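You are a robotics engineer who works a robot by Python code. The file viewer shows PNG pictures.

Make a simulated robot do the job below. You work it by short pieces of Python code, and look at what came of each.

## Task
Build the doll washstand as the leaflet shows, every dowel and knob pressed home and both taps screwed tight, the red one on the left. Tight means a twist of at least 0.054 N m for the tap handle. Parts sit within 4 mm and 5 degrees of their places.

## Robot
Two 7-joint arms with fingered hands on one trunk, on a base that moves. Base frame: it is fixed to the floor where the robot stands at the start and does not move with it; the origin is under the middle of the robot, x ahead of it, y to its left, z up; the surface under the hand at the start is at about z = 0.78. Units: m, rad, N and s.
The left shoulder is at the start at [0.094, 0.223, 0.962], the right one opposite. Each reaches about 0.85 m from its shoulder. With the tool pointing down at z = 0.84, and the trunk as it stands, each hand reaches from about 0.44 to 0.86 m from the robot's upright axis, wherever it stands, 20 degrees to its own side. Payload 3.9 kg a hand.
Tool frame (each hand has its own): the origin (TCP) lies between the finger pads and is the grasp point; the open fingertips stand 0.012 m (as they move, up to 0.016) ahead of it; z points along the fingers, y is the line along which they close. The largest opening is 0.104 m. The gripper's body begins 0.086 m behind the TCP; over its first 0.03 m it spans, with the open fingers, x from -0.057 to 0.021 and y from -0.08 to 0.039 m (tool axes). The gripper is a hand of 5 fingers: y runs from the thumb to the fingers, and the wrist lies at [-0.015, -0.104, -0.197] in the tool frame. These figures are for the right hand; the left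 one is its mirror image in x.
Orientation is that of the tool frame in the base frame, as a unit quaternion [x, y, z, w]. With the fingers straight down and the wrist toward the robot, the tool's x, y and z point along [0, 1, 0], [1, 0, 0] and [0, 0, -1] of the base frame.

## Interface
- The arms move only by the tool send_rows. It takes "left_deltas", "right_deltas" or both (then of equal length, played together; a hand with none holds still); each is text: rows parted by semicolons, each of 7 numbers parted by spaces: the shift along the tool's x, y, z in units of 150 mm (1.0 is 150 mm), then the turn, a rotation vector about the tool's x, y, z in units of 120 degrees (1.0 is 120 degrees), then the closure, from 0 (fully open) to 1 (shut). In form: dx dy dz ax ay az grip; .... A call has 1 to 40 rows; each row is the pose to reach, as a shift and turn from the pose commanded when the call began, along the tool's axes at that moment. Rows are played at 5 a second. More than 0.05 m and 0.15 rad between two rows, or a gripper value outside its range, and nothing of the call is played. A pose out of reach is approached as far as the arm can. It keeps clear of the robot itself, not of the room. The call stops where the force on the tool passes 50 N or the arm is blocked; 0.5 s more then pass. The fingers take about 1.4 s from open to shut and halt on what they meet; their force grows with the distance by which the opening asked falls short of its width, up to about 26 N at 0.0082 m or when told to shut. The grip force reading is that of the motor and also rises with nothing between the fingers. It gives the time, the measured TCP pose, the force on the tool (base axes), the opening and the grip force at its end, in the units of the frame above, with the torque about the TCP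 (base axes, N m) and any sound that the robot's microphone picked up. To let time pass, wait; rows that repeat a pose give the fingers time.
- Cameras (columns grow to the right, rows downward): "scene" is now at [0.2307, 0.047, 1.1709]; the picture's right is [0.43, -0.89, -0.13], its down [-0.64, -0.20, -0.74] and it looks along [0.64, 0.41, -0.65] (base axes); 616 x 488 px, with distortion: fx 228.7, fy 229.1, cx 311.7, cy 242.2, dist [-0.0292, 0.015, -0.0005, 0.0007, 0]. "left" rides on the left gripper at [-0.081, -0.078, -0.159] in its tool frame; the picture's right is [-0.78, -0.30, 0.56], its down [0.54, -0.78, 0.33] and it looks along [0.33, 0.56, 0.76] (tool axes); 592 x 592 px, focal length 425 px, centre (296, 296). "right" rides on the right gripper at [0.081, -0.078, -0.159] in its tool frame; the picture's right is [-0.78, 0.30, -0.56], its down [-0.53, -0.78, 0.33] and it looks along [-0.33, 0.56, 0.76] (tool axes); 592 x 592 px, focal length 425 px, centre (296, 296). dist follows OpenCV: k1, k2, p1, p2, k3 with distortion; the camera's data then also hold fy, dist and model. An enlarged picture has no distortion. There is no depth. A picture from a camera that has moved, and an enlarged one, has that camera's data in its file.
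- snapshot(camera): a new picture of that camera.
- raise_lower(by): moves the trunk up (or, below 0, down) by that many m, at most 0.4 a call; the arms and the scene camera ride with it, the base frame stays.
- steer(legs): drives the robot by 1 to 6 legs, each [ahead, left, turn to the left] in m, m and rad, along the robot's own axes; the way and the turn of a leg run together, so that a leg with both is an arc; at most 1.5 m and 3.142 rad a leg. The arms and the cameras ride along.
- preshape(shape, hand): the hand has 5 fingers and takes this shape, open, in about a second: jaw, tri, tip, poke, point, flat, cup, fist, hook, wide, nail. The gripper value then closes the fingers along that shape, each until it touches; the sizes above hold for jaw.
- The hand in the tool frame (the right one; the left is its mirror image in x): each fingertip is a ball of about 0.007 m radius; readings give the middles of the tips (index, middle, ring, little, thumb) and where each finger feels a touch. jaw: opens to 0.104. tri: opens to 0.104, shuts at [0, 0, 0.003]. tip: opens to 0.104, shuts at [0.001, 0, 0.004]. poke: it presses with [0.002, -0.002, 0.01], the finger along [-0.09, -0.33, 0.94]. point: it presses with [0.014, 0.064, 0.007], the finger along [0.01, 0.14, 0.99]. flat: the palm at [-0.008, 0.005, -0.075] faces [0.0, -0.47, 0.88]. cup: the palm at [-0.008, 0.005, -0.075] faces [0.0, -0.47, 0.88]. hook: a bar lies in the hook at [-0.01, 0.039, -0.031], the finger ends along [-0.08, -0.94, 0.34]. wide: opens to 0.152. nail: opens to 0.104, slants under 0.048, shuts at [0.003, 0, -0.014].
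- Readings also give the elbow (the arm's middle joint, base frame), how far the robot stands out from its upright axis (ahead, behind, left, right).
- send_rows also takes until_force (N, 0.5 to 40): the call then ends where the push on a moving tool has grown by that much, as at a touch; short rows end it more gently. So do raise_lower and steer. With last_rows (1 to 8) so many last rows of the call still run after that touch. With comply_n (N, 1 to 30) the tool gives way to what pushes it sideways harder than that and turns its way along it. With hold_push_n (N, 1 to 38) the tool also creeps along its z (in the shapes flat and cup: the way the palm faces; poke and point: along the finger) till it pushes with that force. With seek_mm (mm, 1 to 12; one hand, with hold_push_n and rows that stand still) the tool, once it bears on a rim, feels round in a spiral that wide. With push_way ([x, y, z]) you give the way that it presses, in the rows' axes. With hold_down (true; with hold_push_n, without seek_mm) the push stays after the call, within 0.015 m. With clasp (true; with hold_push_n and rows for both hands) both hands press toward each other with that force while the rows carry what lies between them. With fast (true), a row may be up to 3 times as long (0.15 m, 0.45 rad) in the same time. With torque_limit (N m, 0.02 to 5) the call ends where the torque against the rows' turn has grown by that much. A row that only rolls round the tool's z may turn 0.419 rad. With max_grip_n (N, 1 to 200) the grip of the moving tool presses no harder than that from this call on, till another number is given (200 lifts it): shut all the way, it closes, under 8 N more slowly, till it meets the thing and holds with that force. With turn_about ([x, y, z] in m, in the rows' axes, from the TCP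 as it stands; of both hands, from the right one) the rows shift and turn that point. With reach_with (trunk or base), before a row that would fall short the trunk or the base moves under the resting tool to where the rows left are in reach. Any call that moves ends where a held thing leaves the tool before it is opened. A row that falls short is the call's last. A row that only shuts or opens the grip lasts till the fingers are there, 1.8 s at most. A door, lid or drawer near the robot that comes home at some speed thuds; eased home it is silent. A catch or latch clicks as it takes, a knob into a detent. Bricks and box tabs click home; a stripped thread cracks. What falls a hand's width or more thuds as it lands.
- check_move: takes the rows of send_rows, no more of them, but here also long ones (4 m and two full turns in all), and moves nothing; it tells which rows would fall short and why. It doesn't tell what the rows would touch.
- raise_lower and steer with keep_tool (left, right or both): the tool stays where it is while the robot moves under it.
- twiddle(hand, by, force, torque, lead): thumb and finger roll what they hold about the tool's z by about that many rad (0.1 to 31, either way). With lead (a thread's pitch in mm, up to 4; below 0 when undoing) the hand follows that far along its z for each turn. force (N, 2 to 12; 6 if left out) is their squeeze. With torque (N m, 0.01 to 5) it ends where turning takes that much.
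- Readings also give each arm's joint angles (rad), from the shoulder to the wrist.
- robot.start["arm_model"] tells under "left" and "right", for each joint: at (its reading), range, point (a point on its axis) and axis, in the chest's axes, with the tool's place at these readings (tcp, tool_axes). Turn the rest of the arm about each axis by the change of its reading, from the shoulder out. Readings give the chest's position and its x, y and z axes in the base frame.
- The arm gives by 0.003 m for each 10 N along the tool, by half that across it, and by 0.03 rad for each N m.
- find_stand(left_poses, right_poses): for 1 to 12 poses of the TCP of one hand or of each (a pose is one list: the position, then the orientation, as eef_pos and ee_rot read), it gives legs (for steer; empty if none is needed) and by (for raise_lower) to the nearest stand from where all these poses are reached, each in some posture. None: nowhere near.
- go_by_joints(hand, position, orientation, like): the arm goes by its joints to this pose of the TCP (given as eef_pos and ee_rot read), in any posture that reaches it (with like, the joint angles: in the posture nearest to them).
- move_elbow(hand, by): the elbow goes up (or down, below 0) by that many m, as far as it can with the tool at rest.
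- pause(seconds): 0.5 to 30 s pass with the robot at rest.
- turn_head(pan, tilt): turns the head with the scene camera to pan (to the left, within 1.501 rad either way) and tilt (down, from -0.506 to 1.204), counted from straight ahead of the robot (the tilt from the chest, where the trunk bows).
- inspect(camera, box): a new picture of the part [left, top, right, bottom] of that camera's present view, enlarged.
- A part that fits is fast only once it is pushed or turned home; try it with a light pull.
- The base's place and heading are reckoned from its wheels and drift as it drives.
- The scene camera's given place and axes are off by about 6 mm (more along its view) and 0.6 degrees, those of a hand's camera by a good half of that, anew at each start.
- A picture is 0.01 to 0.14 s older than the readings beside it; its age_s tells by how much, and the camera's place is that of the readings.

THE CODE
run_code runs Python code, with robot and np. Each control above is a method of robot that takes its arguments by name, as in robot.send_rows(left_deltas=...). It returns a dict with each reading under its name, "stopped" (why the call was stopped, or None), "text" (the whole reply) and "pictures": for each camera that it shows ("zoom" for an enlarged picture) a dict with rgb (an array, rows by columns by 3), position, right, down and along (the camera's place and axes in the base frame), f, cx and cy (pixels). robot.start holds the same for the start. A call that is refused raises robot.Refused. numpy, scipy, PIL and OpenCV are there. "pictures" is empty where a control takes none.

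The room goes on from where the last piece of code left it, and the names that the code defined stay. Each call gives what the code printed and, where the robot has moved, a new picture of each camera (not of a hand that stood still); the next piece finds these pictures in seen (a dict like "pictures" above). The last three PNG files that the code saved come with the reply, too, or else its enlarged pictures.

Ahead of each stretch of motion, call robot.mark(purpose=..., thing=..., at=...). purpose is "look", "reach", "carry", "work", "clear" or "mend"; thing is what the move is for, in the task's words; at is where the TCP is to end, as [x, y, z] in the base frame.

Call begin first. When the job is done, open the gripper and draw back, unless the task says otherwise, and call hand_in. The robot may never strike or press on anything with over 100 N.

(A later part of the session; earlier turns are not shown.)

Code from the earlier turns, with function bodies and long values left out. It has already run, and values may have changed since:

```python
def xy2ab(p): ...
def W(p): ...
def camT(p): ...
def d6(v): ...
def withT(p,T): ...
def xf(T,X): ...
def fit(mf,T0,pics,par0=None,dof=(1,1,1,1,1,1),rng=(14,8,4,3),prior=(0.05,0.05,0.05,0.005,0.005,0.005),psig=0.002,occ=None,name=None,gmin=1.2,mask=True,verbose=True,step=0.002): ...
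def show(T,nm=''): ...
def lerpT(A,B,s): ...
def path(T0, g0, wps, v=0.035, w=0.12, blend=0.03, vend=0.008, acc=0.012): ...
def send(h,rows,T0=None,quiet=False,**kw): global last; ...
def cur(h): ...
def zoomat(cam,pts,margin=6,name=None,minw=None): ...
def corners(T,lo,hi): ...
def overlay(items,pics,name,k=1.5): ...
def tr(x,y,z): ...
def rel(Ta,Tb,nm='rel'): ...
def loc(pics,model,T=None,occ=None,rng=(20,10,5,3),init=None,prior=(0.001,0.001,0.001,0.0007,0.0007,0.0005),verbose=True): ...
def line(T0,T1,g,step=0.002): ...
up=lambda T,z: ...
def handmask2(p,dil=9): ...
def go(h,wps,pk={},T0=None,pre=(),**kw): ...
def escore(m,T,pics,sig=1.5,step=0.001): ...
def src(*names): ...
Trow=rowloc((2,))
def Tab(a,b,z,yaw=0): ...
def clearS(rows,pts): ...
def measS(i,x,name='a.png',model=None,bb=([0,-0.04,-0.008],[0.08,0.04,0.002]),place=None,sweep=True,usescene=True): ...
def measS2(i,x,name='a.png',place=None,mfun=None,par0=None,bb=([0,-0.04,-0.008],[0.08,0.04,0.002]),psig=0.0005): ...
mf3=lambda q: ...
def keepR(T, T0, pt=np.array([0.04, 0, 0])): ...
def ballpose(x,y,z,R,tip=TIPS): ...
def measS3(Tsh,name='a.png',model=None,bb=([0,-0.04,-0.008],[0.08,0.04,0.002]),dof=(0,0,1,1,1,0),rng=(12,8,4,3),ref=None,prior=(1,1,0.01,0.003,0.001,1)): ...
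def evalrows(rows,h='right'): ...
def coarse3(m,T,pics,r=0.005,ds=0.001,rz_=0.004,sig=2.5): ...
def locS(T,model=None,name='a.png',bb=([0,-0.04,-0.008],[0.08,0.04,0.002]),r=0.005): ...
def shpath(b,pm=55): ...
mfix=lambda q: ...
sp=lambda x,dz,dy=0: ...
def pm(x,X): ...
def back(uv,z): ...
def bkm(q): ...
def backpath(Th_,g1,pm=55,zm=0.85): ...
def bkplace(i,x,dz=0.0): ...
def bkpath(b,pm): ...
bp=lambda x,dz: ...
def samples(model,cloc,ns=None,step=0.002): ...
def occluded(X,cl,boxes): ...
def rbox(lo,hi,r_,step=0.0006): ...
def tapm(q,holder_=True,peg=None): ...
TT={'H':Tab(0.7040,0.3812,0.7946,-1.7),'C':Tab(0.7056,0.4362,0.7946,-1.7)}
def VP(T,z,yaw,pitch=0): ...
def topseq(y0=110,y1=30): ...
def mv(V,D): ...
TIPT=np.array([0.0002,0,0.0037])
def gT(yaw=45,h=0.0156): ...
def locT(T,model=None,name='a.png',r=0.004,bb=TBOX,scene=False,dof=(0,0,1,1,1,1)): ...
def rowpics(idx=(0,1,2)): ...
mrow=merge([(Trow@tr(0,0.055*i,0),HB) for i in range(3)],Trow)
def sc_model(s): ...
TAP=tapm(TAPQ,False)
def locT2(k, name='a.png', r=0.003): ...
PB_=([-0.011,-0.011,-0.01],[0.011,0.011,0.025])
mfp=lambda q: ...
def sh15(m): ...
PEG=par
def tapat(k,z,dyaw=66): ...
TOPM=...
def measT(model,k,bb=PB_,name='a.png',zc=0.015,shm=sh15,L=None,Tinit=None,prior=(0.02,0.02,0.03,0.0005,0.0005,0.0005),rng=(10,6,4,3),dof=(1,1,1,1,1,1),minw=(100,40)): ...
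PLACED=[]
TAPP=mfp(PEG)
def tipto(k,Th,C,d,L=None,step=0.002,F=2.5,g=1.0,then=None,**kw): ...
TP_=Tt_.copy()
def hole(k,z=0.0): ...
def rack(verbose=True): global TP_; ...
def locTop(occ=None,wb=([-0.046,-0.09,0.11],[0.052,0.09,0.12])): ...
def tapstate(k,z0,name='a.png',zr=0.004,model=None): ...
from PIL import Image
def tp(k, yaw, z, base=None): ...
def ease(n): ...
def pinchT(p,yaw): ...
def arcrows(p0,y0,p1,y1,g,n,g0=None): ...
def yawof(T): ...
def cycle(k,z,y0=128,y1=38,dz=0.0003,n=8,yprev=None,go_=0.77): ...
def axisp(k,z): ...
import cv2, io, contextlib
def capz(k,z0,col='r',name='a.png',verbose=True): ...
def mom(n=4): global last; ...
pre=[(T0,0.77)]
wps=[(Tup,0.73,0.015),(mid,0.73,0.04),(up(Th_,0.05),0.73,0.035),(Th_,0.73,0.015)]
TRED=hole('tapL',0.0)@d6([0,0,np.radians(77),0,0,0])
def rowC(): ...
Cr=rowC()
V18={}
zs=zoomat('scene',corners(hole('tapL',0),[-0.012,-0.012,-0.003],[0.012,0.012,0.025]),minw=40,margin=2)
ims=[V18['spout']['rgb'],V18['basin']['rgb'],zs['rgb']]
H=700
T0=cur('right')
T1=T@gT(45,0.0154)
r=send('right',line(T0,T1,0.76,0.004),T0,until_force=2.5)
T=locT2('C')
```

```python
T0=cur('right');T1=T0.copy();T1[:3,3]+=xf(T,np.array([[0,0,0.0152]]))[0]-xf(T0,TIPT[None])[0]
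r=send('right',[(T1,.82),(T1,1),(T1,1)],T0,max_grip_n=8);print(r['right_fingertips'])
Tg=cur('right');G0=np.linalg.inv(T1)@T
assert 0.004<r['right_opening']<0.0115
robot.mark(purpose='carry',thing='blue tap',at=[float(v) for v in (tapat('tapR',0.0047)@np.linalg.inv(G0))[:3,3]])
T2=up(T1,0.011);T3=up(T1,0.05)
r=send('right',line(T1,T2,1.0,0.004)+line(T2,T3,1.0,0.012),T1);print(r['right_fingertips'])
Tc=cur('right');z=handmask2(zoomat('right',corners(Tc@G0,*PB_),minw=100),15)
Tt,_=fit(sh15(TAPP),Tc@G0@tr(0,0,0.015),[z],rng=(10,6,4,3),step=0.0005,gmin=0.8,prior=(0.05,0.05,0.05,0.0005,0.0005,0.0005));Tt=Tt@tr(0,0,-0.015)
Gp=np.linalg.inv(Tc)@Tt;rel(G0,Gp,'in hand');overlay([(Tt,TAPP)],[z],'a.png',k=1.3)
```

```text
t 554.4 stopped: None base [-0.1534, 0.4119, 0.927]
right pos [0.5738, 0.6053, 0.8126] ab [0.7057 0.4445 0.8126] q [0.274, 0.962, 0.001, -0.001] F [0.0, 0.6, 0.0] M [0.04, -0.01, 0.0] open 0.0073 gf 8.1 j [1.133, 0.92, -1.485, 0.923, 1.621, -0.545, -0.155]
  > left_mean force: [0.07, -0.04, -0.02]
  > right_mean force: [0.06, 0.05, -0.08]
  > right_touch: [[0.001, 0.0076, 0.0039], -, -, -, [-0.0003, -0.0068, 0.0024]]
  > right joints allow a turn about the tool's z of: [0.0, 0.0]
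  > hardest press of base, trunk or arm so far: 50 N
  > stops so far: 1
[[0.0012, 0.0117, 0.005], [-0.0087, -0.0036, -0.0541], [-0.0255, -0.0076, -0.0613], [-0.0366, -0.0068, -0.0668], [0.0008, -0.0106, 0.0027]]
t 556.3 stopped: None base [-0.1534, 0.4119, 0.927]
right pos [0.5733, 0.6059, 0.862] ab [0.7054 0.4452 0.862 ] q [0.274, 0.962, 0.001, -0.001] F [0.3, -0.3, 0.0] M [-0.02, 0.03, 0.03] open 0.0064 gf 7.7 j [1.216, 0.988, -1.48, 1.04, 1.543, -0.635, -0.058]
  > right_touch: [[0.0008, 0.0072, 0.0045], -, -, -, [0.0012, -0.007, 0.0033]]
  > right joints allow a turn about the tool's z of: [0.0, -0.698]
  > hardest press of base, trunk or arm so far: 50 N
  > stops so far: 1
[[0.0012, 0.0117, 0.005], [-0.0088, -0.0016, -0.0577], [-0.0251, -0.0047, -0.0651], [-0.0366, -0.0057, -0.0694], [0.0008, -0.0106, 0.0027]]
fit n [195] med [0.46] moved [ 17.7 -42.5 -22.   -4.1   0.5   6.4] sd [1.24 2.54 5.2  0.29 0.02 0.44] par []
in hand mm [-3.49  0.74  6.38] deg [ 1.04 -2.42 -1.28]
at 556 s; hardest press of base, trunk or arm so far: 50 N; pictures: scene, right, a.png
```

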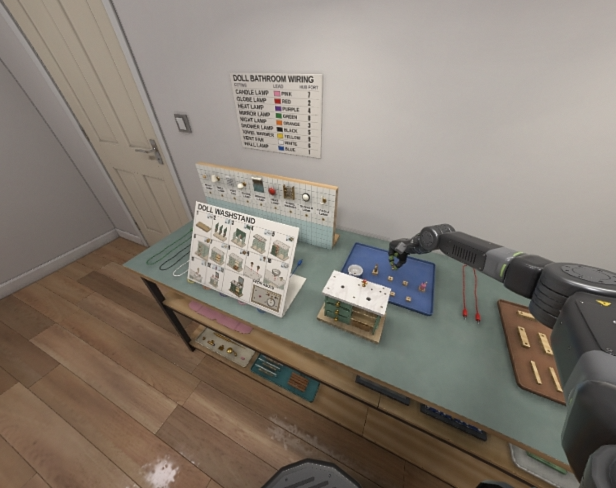

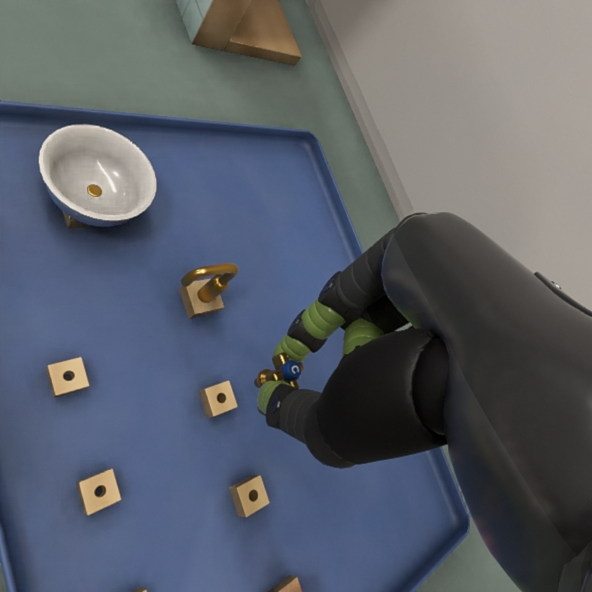

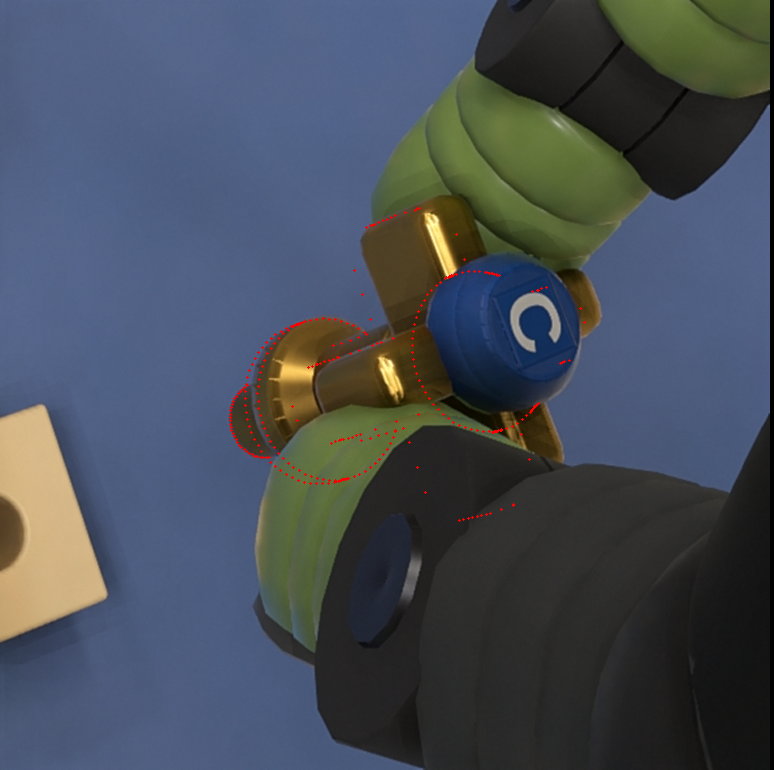

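```python
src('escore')
Tc=cur('right');z1=handmask2(zoomat('right',corners(Tc@G0,*PB_),minw=100),15)
# scene camera referred to the hand camera through the knob-holder row / top
with contextlib.redirect_stdout(io.StringIO()):
    Cr=rowC()
    zs=handmask2(zoomat('scene',corners(TP_,[-0.046,-0.09,0.11],[0.052,0.09,0.12]),margin=3),5);(zs,),Cs=loc([zs],TOPM,T=TP_,rng=(8,5,3),prior=(0.002,0.002,0.003,0.002,0.002,0.0005))
z2=handmask2(zoomat('scene',corners(Tc@G0,*PB_),minw=40,margin=2),5)
m15=sh15(TAPP);base=Tc@G0@tr(0,0,0.015);res=[]
for rx in np.radians([-12,-8,-4,0,4,8,12]):
  for ry in np.radians([-12,-8,-4,0,4,8,12]):
    for dx in (-0.0007,0,0.0007):
      for dy in (-0.0007,0,0.0007):
        T_=base@d6([rx,ry,0,dx,dy,0]);res.append((escore(m15,T_,[z1],3.0),rx,ry,dx,dy))
res.sort(reverse=True)
for x in res[:6]: print(np.round([x[0],np.degrees(x[1]),np.degrees(x[2]),x[3]*1000,x[4]*1000],2))
x=res[0];Tt,_=fit(m15,base@d6([x[1],x[2],0,x[3],x[4],0]),[z1],rng=(8,6,4,3),step=0.0005,gmin=0.8,prior=(0.05,0.05,0.05,0.0002,0.0002,0.0001));rel(base,Tt,'in hand');Tt=Tt@tr(0,0,-0.015)
overlay([(Tt,TAPP)],[z1,z2],'a.png',k=1.5)
```

```text
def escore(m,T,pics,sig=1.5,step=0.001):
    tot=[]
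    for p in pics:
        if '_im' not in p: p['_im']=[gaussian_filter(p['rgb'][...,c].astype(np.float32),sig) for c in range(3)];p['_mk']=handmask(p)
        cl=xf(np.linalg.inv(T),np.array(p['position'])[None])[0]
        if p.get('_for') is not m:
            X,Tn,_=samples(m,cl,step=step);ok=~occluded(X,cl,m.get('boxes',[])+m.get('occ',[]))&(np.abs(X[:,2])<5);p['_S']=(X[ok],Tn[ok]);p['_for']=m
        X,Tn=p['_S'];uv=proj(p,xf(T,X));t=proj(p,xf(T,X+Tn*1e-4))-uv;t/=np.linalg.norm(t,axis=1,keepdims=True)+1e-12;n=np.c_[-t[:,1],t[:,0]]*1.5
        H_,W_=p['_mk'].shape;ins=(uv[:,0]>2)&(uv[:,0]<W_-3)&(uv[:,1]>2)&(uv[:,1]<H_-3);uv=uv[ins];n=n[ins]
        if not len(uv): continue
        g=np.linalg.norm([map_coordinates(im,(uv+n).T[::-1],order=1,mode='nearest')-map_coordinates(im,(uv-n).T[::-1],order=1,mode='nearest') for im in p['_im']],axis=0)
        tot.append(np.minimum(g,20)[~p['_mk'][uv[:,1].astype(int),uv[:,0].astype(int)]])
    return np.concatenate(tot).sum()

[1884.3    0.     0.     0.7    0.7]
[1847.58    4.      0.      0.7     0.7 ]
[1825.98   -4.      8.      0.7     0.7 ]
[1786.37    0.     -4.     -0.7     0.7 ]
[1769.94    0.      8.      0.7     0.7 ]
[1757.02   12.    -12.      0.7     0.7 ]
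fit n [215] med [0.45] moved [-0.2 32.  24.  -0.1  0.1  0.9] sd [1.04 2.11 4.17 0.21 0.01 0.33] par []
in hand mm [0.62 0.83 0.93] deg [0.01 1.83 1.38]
at 556 s; hardest press of base, trunk or arm so far: 50 N; pictures: a.png
```

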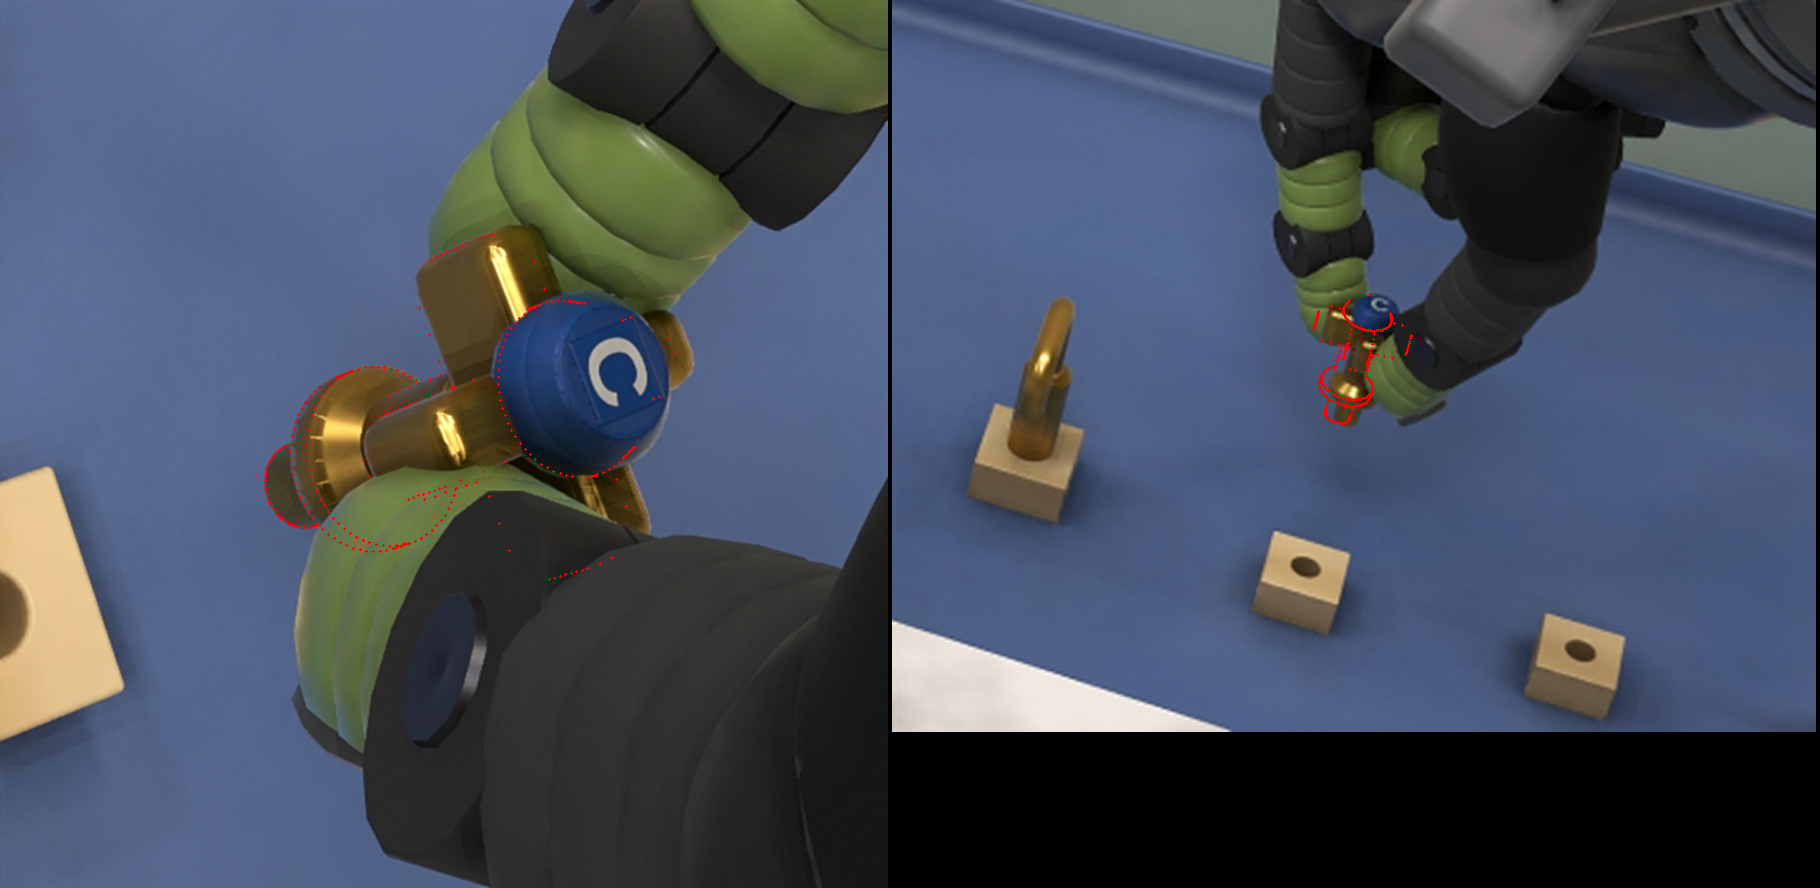

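```python
Gp=np.linalg.inv(Tc)@Tt;Gi=np.linalg.inv(Gp)
print(PLACED);PLACED=[(TRED,dict(occ=TAP['occ']))]
Tend=tapat('tapR',0.016,66)@Gi;show(Tend,'end');print(yawof(Tend))
T0=cur('right')
mid=lerpT(T0,Tend,0.45);mid[:3,3]=W([0.64,0.455,0.955])
mid2=lerpT(T0,Tend,0.95);mid2[:3,3]=Tend[:3,3]+[0,0,0.022]
wps=[(mid,1.0,0.035),(mid2,1.0,0.03),(Tend,1.0,0.012)]
rows=path(T0,1.0,wps);print(len(rows),evalrows(rows))
for T_,g in rows[::2]: print(xy2ab(xf(T_@Gp,np.array([[0,0,-0.0071]]))[0]),round(yawof(T_)))
r=go('right',wps,T0=T0)
Tc,C,Th=measT(TAPP,'tapR');Gp=np.linalg.inv(C@Tc)@Th
```

```text
[]
end ab [0.5135 0.4672 0.9501] rpy [ 178.69    1.07 -161.91]
108.11197405058392
13 (np.float64(0.8731598564411038), np.float64(1.1500255920224065), np.float64(0.11915108798208762), array([ 1.234 ,  1.2107, -1.3337,  1.5919,  1.9892, -1.0537, -1.0117]))
[0.7002 0.4482 0.8454] 46
[0.6755 0.4514 0.8799] 57
[0.6452 0.4552 0.9198] 70
[0.6011 0.4597 0.9351] 83
[0.5505 0.4646 0.942 ] 95
[0.5153 0.468  0.9437] 105
[0.5129 0.4682 0.925 ] 108
elbow z 1.15 1.16 1.17 1.18 1.18 1.18 1.17 1.17 | least margin 0.87 j5
t 559.2 stopped: None base [-0.1534, 0.4119, 0.927]
right pos [0.3817, 0.575, 0.9503] ab [0.5121 0.4627 0.9503] q [-0.281, 0.96, 0.013, 0.007] F [0.1, 0.5, -0.1] M [0.0, 0.02, -0.01] open 0.0064 gf 8.3 j [1.243, 1.225, -1.353, 1.597, 2.005, -1.047, -1.033]
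  > right_touch: [[0.0014, 0.007, 0.0045], -, -, -, [0.0008, -0.0066, 0.0035]]
  > right joints allow a turn about the tool's z of: [3.491, -2.269]
  > hardest press of base, trunk or arm so far: 50 N
  > stops so far: 1
   rows 13 err mm [-1.3 -3.7 -0.1] mrad [ 1. -3. -4.]
elbow [0.3892 0.1141 1.1791]
base mm [ 0.01 -0.    0.  ] deg [ 0.    0.   -0.23]
top on base mm [-0.52 -0.63  0.  ] deg [ 0.    0.   -0.14]
fit n [496] med [0.08] moved [ 1.1  0.2  1.3  0.  -0.1  0.8] sd [0.65 1.24 0.41 0.15 0.12 0.08] par []
fit n [318] med [0.07] moved [ 0.5 -2.2  1.  -0.4 -0.2  0.7] sd [1.42 1.17 1.21 0.28 0.15 0.22] par []
fit n [247, 265] med [0.64, 0.64] moved [-2.4 10.6  4.2 -1.   0.1  1.8] sd [1.14 2.2  3.94 0.04 0.02 0.06] par []
vs pred mm [-1.12  0.05  1.8 ] deg [-0.13  0.61  0.24]
vs hole mm [-1.2  -4.03 17.03] deg [-0.32  0.58 66.44]
axis lean x,y deg [-0.06  0.66] peg tip [-1.19 -4.11  9.89]
at 559 s; hardest press of base, trunk or arm so far: 50 N; pictures: scene, right, a.png
```

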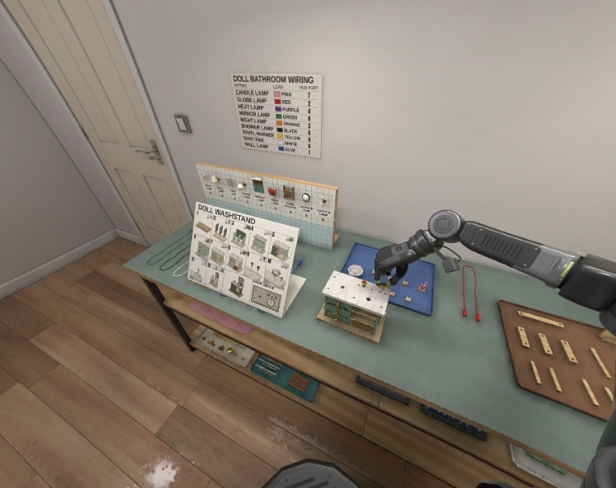

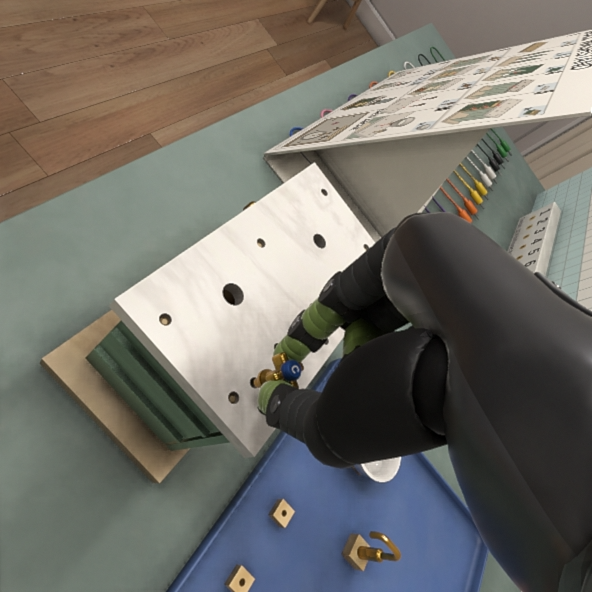

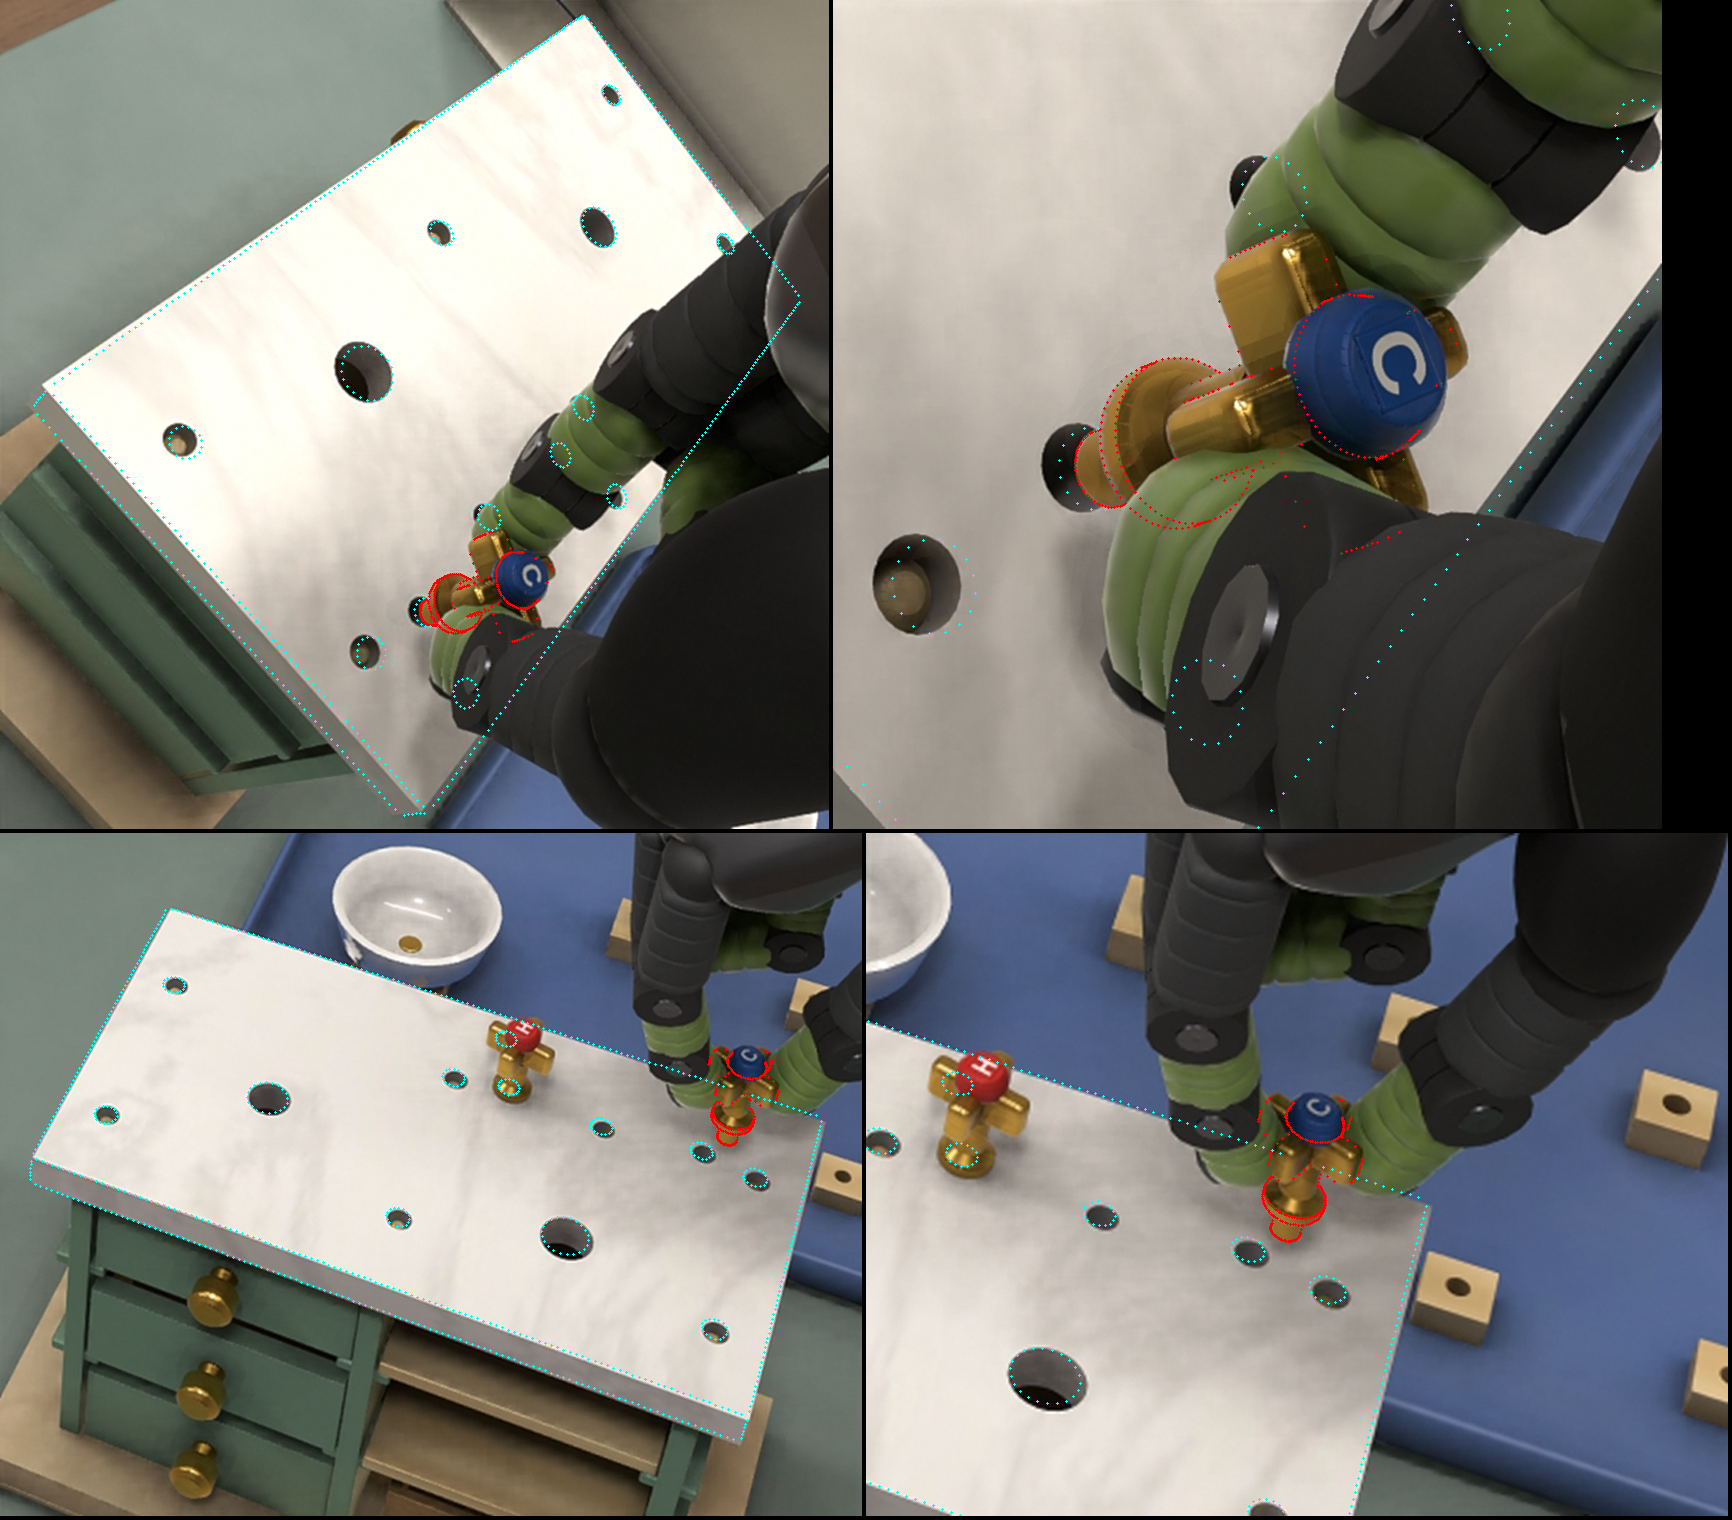

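```python
import inspect as _i
code_measT='''
def measT(model,k,bb=PB_,name='a.png',zc=0.015,shm=sh15,L=None,Tinit=None,prior=(0.02,0.02,0.03,0.0005,0.0005,0.0005),rng=(10,6,4,3),dof=(1,1,1,1,1,1),minw=(100,40),full=False):
    Tc=cur('right');Tp=Tc@Gp if Tinit is None else Tinit;L=PEG[1] if L is None else L
    zw,C,zs,Cs=locTop(occ=[(Tp,model)]+PLACED)
    Tp=C@Tp if Tinit is None else Tinit
    z1=zoomat('right',xf(np.linalg.inv(C),corners(Tp,*bb)),minw=minw[0]);z1=handmask2(withT(z1,C@camT(z1)),15)
    z2=zoomat('scene',xf(np.linalg.inv(Cs),corners(Tp,*bb)),minw=minw[1],margin=2);z2=handmask2(withT(z2,Cs@camT(z2)),5)
    T,_=fit(shm(model),Tp@tr(0,0,zc),[z1,z2],dof=dof,rng=rng,step=0.0005,gmin=0.8,prior=prior,occ=[(TP_,TOPM)]+PLACED);T=T@tr(0,0,-zc)
    rel(Tp,T,'vs pred');D=rel(hole(k),T,'vs hole');print('axis lean x,y deg',np.degrees(D[:2,2]).round(2),'peg tip',(xf(D,np.array([[0,0,-L]]))[0]*1000).round(2))
    global ZZ;ZZ=(z1,z2,zw,zs)
    overlay([(T,model),(TP_,TOPM)],[zw,z1,zs,z2] if full else [z1,z2],name,k=1.4);return Tc,C,T
'''
exec(code_measT)
r=tipto('tapR',Th,C,0.0015)
Tc,C,Th=measT(TAPP,'tapR');Gp=np.linalg.inv(C@Tc)@Th
```

```text
t 560.7 stopped: None base [-0.1534, 0.4119, 0.927]
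right pos [0.3817, 0.5807, 0.9417] ab [0.5135 0.4682 0.9417] q [-0.281, 0.96, 0.013, 0.007] F [-0.1, 0.7, 0.0] M [0.02, -0.01, -0.02] open 0.0064 gf 7.7 j [1.23, 1.208, -1.356, 1.581, 1.998, -1.035, -1.038]
  > right_touch: [[0.0005, 0.0071, 0.0036], -, -, -, [0.0018, -0.0067, 0.0033]]
  > right joints allow a turn about the tool's z of: [3.491, -2.269]
  > hardest press of base, trunk or arm so far: 50 N
  > stops so far: 1
base mm [-0.1  0.   0. ] deg [ 0.    0.   -0.24]
top on base mm [-0.51 -0.59  0.  ] deg [ 0.    0.   -0.12]
fit n [502] med [0.09] moved [ 0.6  0.7  2.5 -0.  -0.   0.2] sd [0.63 1.39 0.41 0.16 0.12 0.07] par []
fit n [308] med [0.07] moved [ 0.7 -2.2  1.  -0.4 -0.2  0.7] sd [1.39 1.2  1.16 0.29 0.15 0.23] par []
fit n [251, 269] med [0.56, 0.62] moved [-1.6 -0.6 -1.9  0.   0.  -0.1] sd [1.14 1.99 3.79 0.04 0.02 0.06] par []
vs pred mm [ 0.02 -0.02 -0.05] deg [-0.09 -0.04 -0.11]
vs hole mm [0.21 1.01 9.7 ] deg [-0.44  0.51 66.33]
axis lean x,y deg [-0.2   0.65] peg tip [0.23 0.93 2.56]
at 561 s; hardest press of base, trunk or arm so far: 50 N; pictures: scene, right, a.png
```

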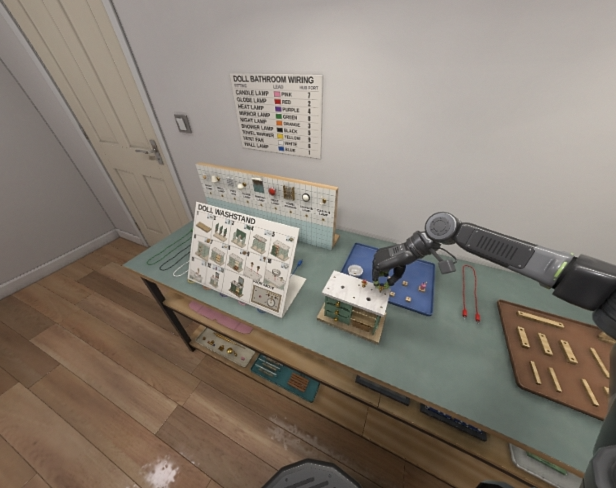

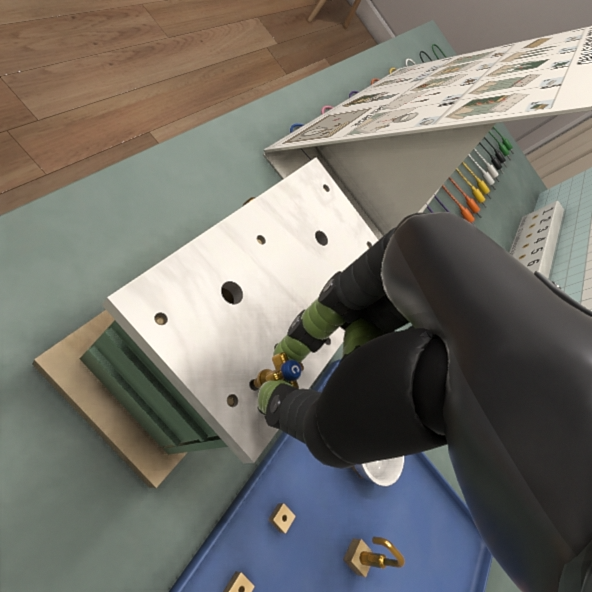

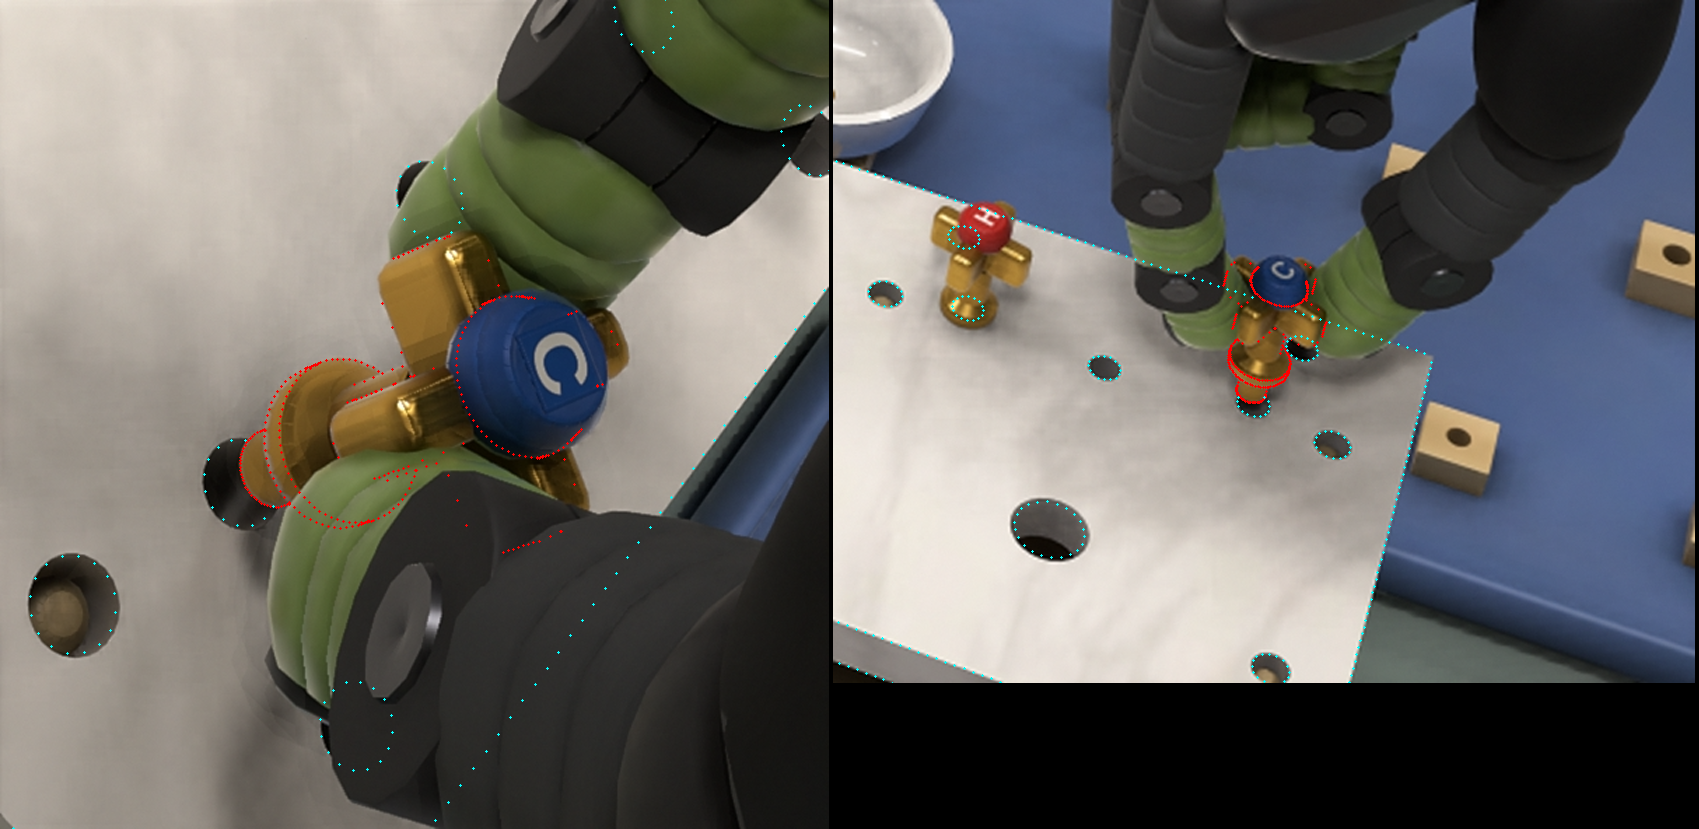

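```python
r=tipto('tapR',Th,C,0.0012,then=-0.005,F=2.5)
Tc,C,Th=measT(TAP,'tapR',prior=(0.02,0.02,0.03,0.0005,0.0005,0.001))
```

```text
t 562.5 stopped: stopped in row 6 (right hand): the force on the tool changed by as much as was asked; the commanded pose now lies on the row's line, as far along as the tool got base [-0.1534, 0.4119, 0.927]
right pos [0.3811, 0.5806, 0.9376] ab [0.5129 0.4683 0.9376] q [-0.282, 0.959, 0.013, 0.007] F [0.8, -0.1, -0.6] M [0.0, -0.02, 0.0] open 0.0077 gf 5.6 j [1.218, 1.208, -1.354, 1.581, 1.998, -1.026, -1.044]
  > right_touch: [[0.0008, 0.0073, 0.0049], -, -, -, [0.0011, -0.0072, 0.0033]]
  > right joints allow a turn about the tool's z of: [3.491, -2.269]
  > hardest press of base, trunk or arm so far: 50 N
  > stops so far: 1
  > stopped in row 6 (right hand): the force on the tool changed by as much as was asked; the commanded pose now lies on the row's line, as far along as the tool got
base mm [-0.23  0.    0.  ] deg [ 0.    0.   -0.23]
top on base mm [-0.55 -0.69  0.  ] deg [ 0.    0.   -0.14]
fit n [490] med [0.09] moved [ 1.6  1.4  1.5  0.4 -0.1  0.9] sd [0.65 1.53 0.42 0.18 0.12 0.08] par []
fit n [281] med [0.06] moved [ 0.6 -2.5  1.2 -0.3 -0.2  0.7] sd [1.46 1.24 1.22 0.31 0.16 0.25] par []
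fit n [212, 221] med [0.64, 0.62] moved [  3.  -13.  -19.9  -0.1  -0.6  -0.1] sd [1.68 2.29 3.92 0.04 0.02 0.06] par []
vs pred mm [ 0.07 -0.52 -0.07] deg [ 0.18 -0.74 -1.14]
vs hole mm [ 0.17 -0.01  4.59] deg [-0.23 -0.17 65.21]
axis lean x,y deg [-0.28 -0.06] peg tip [ 0.2   0.   -2.54]
at 562 s; hardest press of base, trunk or arm so far: 50 N; pictures: scene, right, a.png
```

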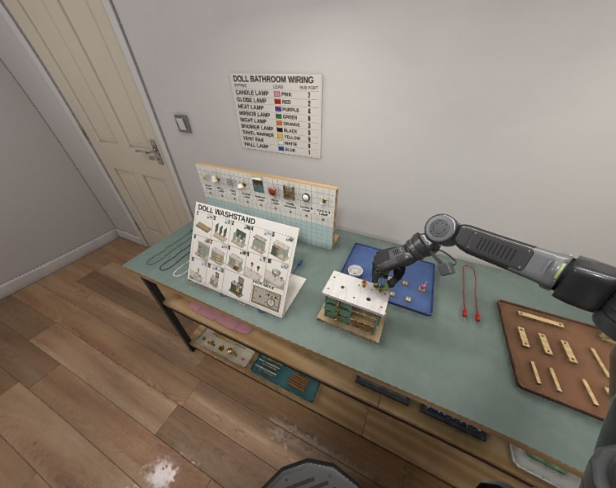

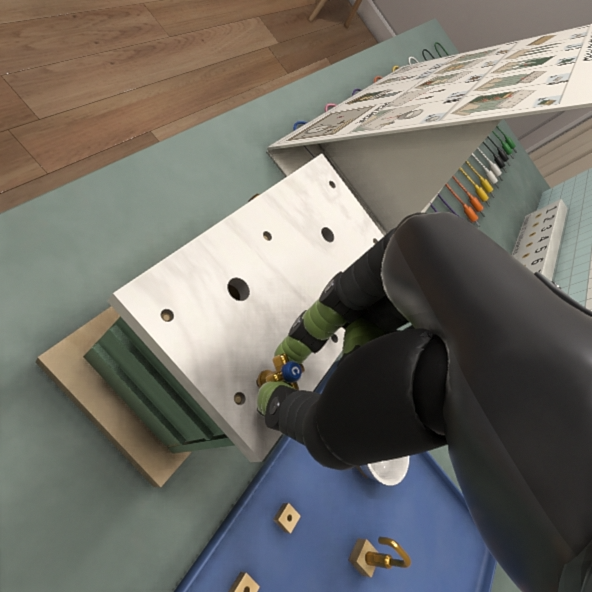

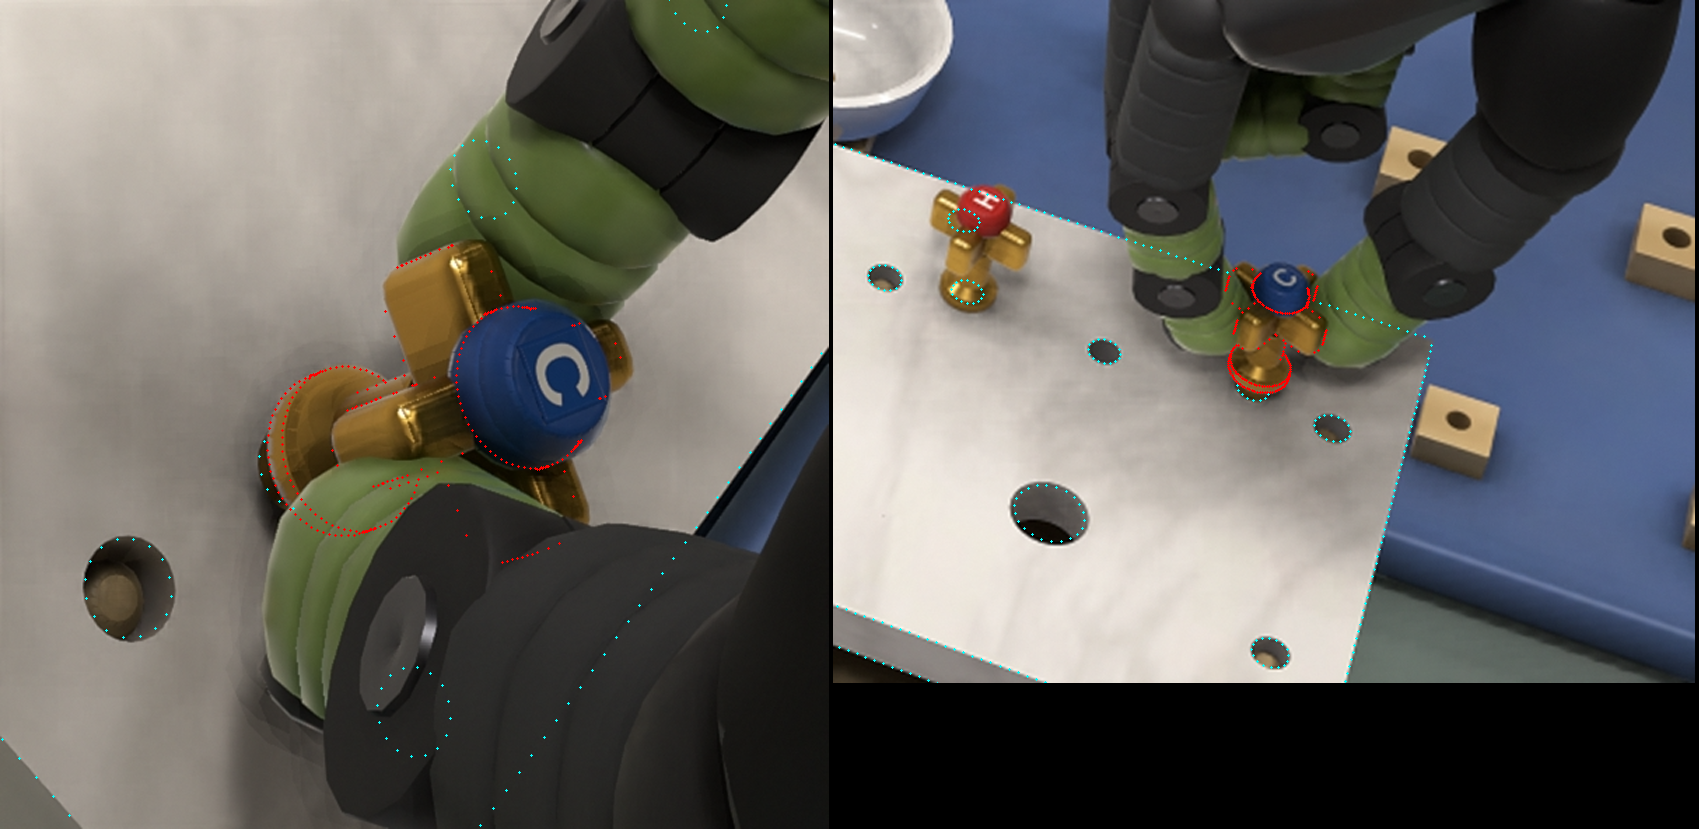

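```python
T0=C@cur('right');pnow=xf(T0,TIPT[None])[0];print((xf(np.linalg.inv(hole('tapR')),pnow[None])*1000).round(2),yawof(T0))
zp=xf(np.linalg.inv(hole('tapR')),pnow[None])[0][2]-0.0152
# turn about the tap's own axis, straightening the hand on the way
pe=axisp('tapR',zp-0.0012);Te=pinchT(pe,18)
rows=[]
for s in ease(10):
    Tq=lerpT(T0,Te,s);Tq[:3,3]=pnow*(1-s)+pe*s-Tq[:3,:3]@TIPT;rows.append((Tq,1.0))
rows+=[rows[-1]];print(evalrows(rows))
robot.mark(purpose='work',thing='blue tap',at=[float(v) for v in Te[:3,3]])
r=send('right',rows,T0,torque_limit=0.06);TC=rows[-1][0];print(r['right_fingertips'])
C,Th=tapstate('tapR',0.0043,zr=0.0007)
```

```text
[[ 0.6   0.25 17.17]] 108.29513844801741
(np.float64(0.46049414400014976), np.float64(1.1700037287199874), np.float64(0.38915188774449283), array([ 1.2296,  1.1835, -1.4364,  2.0528,  0.727 , -1.2841,  1.3655]))
t 565.1 stopped: None base [-0.1534, 0.4119, 0.927]
right pos [0.3817, 0.5801, 0.9363] ab [0.5134 0.4676 0.9363] q [0.482, 0.876, 0.001, 0.0] F [-0.4, -1.7, 0.1] M [0.0, -0.01, 0.0] open 0.0077 gf 4.0 j [1.194, 1.196, -1.398, 2.059, 0.723, -1.283, 1.353]
  > right_touch: [[0.0001, 0.0062, 0.0038], -, -, -, [0.0005, -0.008, 0.0024]]
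  > right joints allow a turn about the tool's z of: [1.92, -3.84]
  > hardest press of base, trunk or arm so far: 50 N
  > stops so far: 1
[[0.001, 0.0101, 0.0043], [-0.0085, -0.0026, -0.0558], [-0.0244, -0.0048, -0.0629], [-0.0359, -0.0065, -0.0682], [0.0005, -0.0117, 0.0026]]
base mm [-0.11  0.    0.  ] deg [ 0.    0.   -0.22]
top on base mm [-0.34 -0.22  0.  ] deg [ 0.    0.   -0.02]
fit n [457] med [0.08] moved [-1.4 -1.2  1.9 -0.4 -0.9  0.1] sd [1.28 1.68 0.57 0.2  0.12 0.08] par []
fit n [292] med [0.06] moved [ 0.4 -1.7  1.  -0.5 -0.2  0.7] sd [1.35 1.23 1.13 0.28 0.15 0.22] par []
fit n [212, 121] med [0.61, 0.83] moved [ -5.3   3.9 -11.7  -0.1   0.3   0.3] sd [2.66 1.66 4.77 0.02 0.09 0.14] par []
tap mm [-0.25 -0.04  4.74] deg [-0.3   0.22 68.33]
pinch point over the hole [[ 0.88 -0.51 16.94]]
at 565 s; hardest press of base, trunk or arm so far: 50 N; pictures: scene, right, a.png
```

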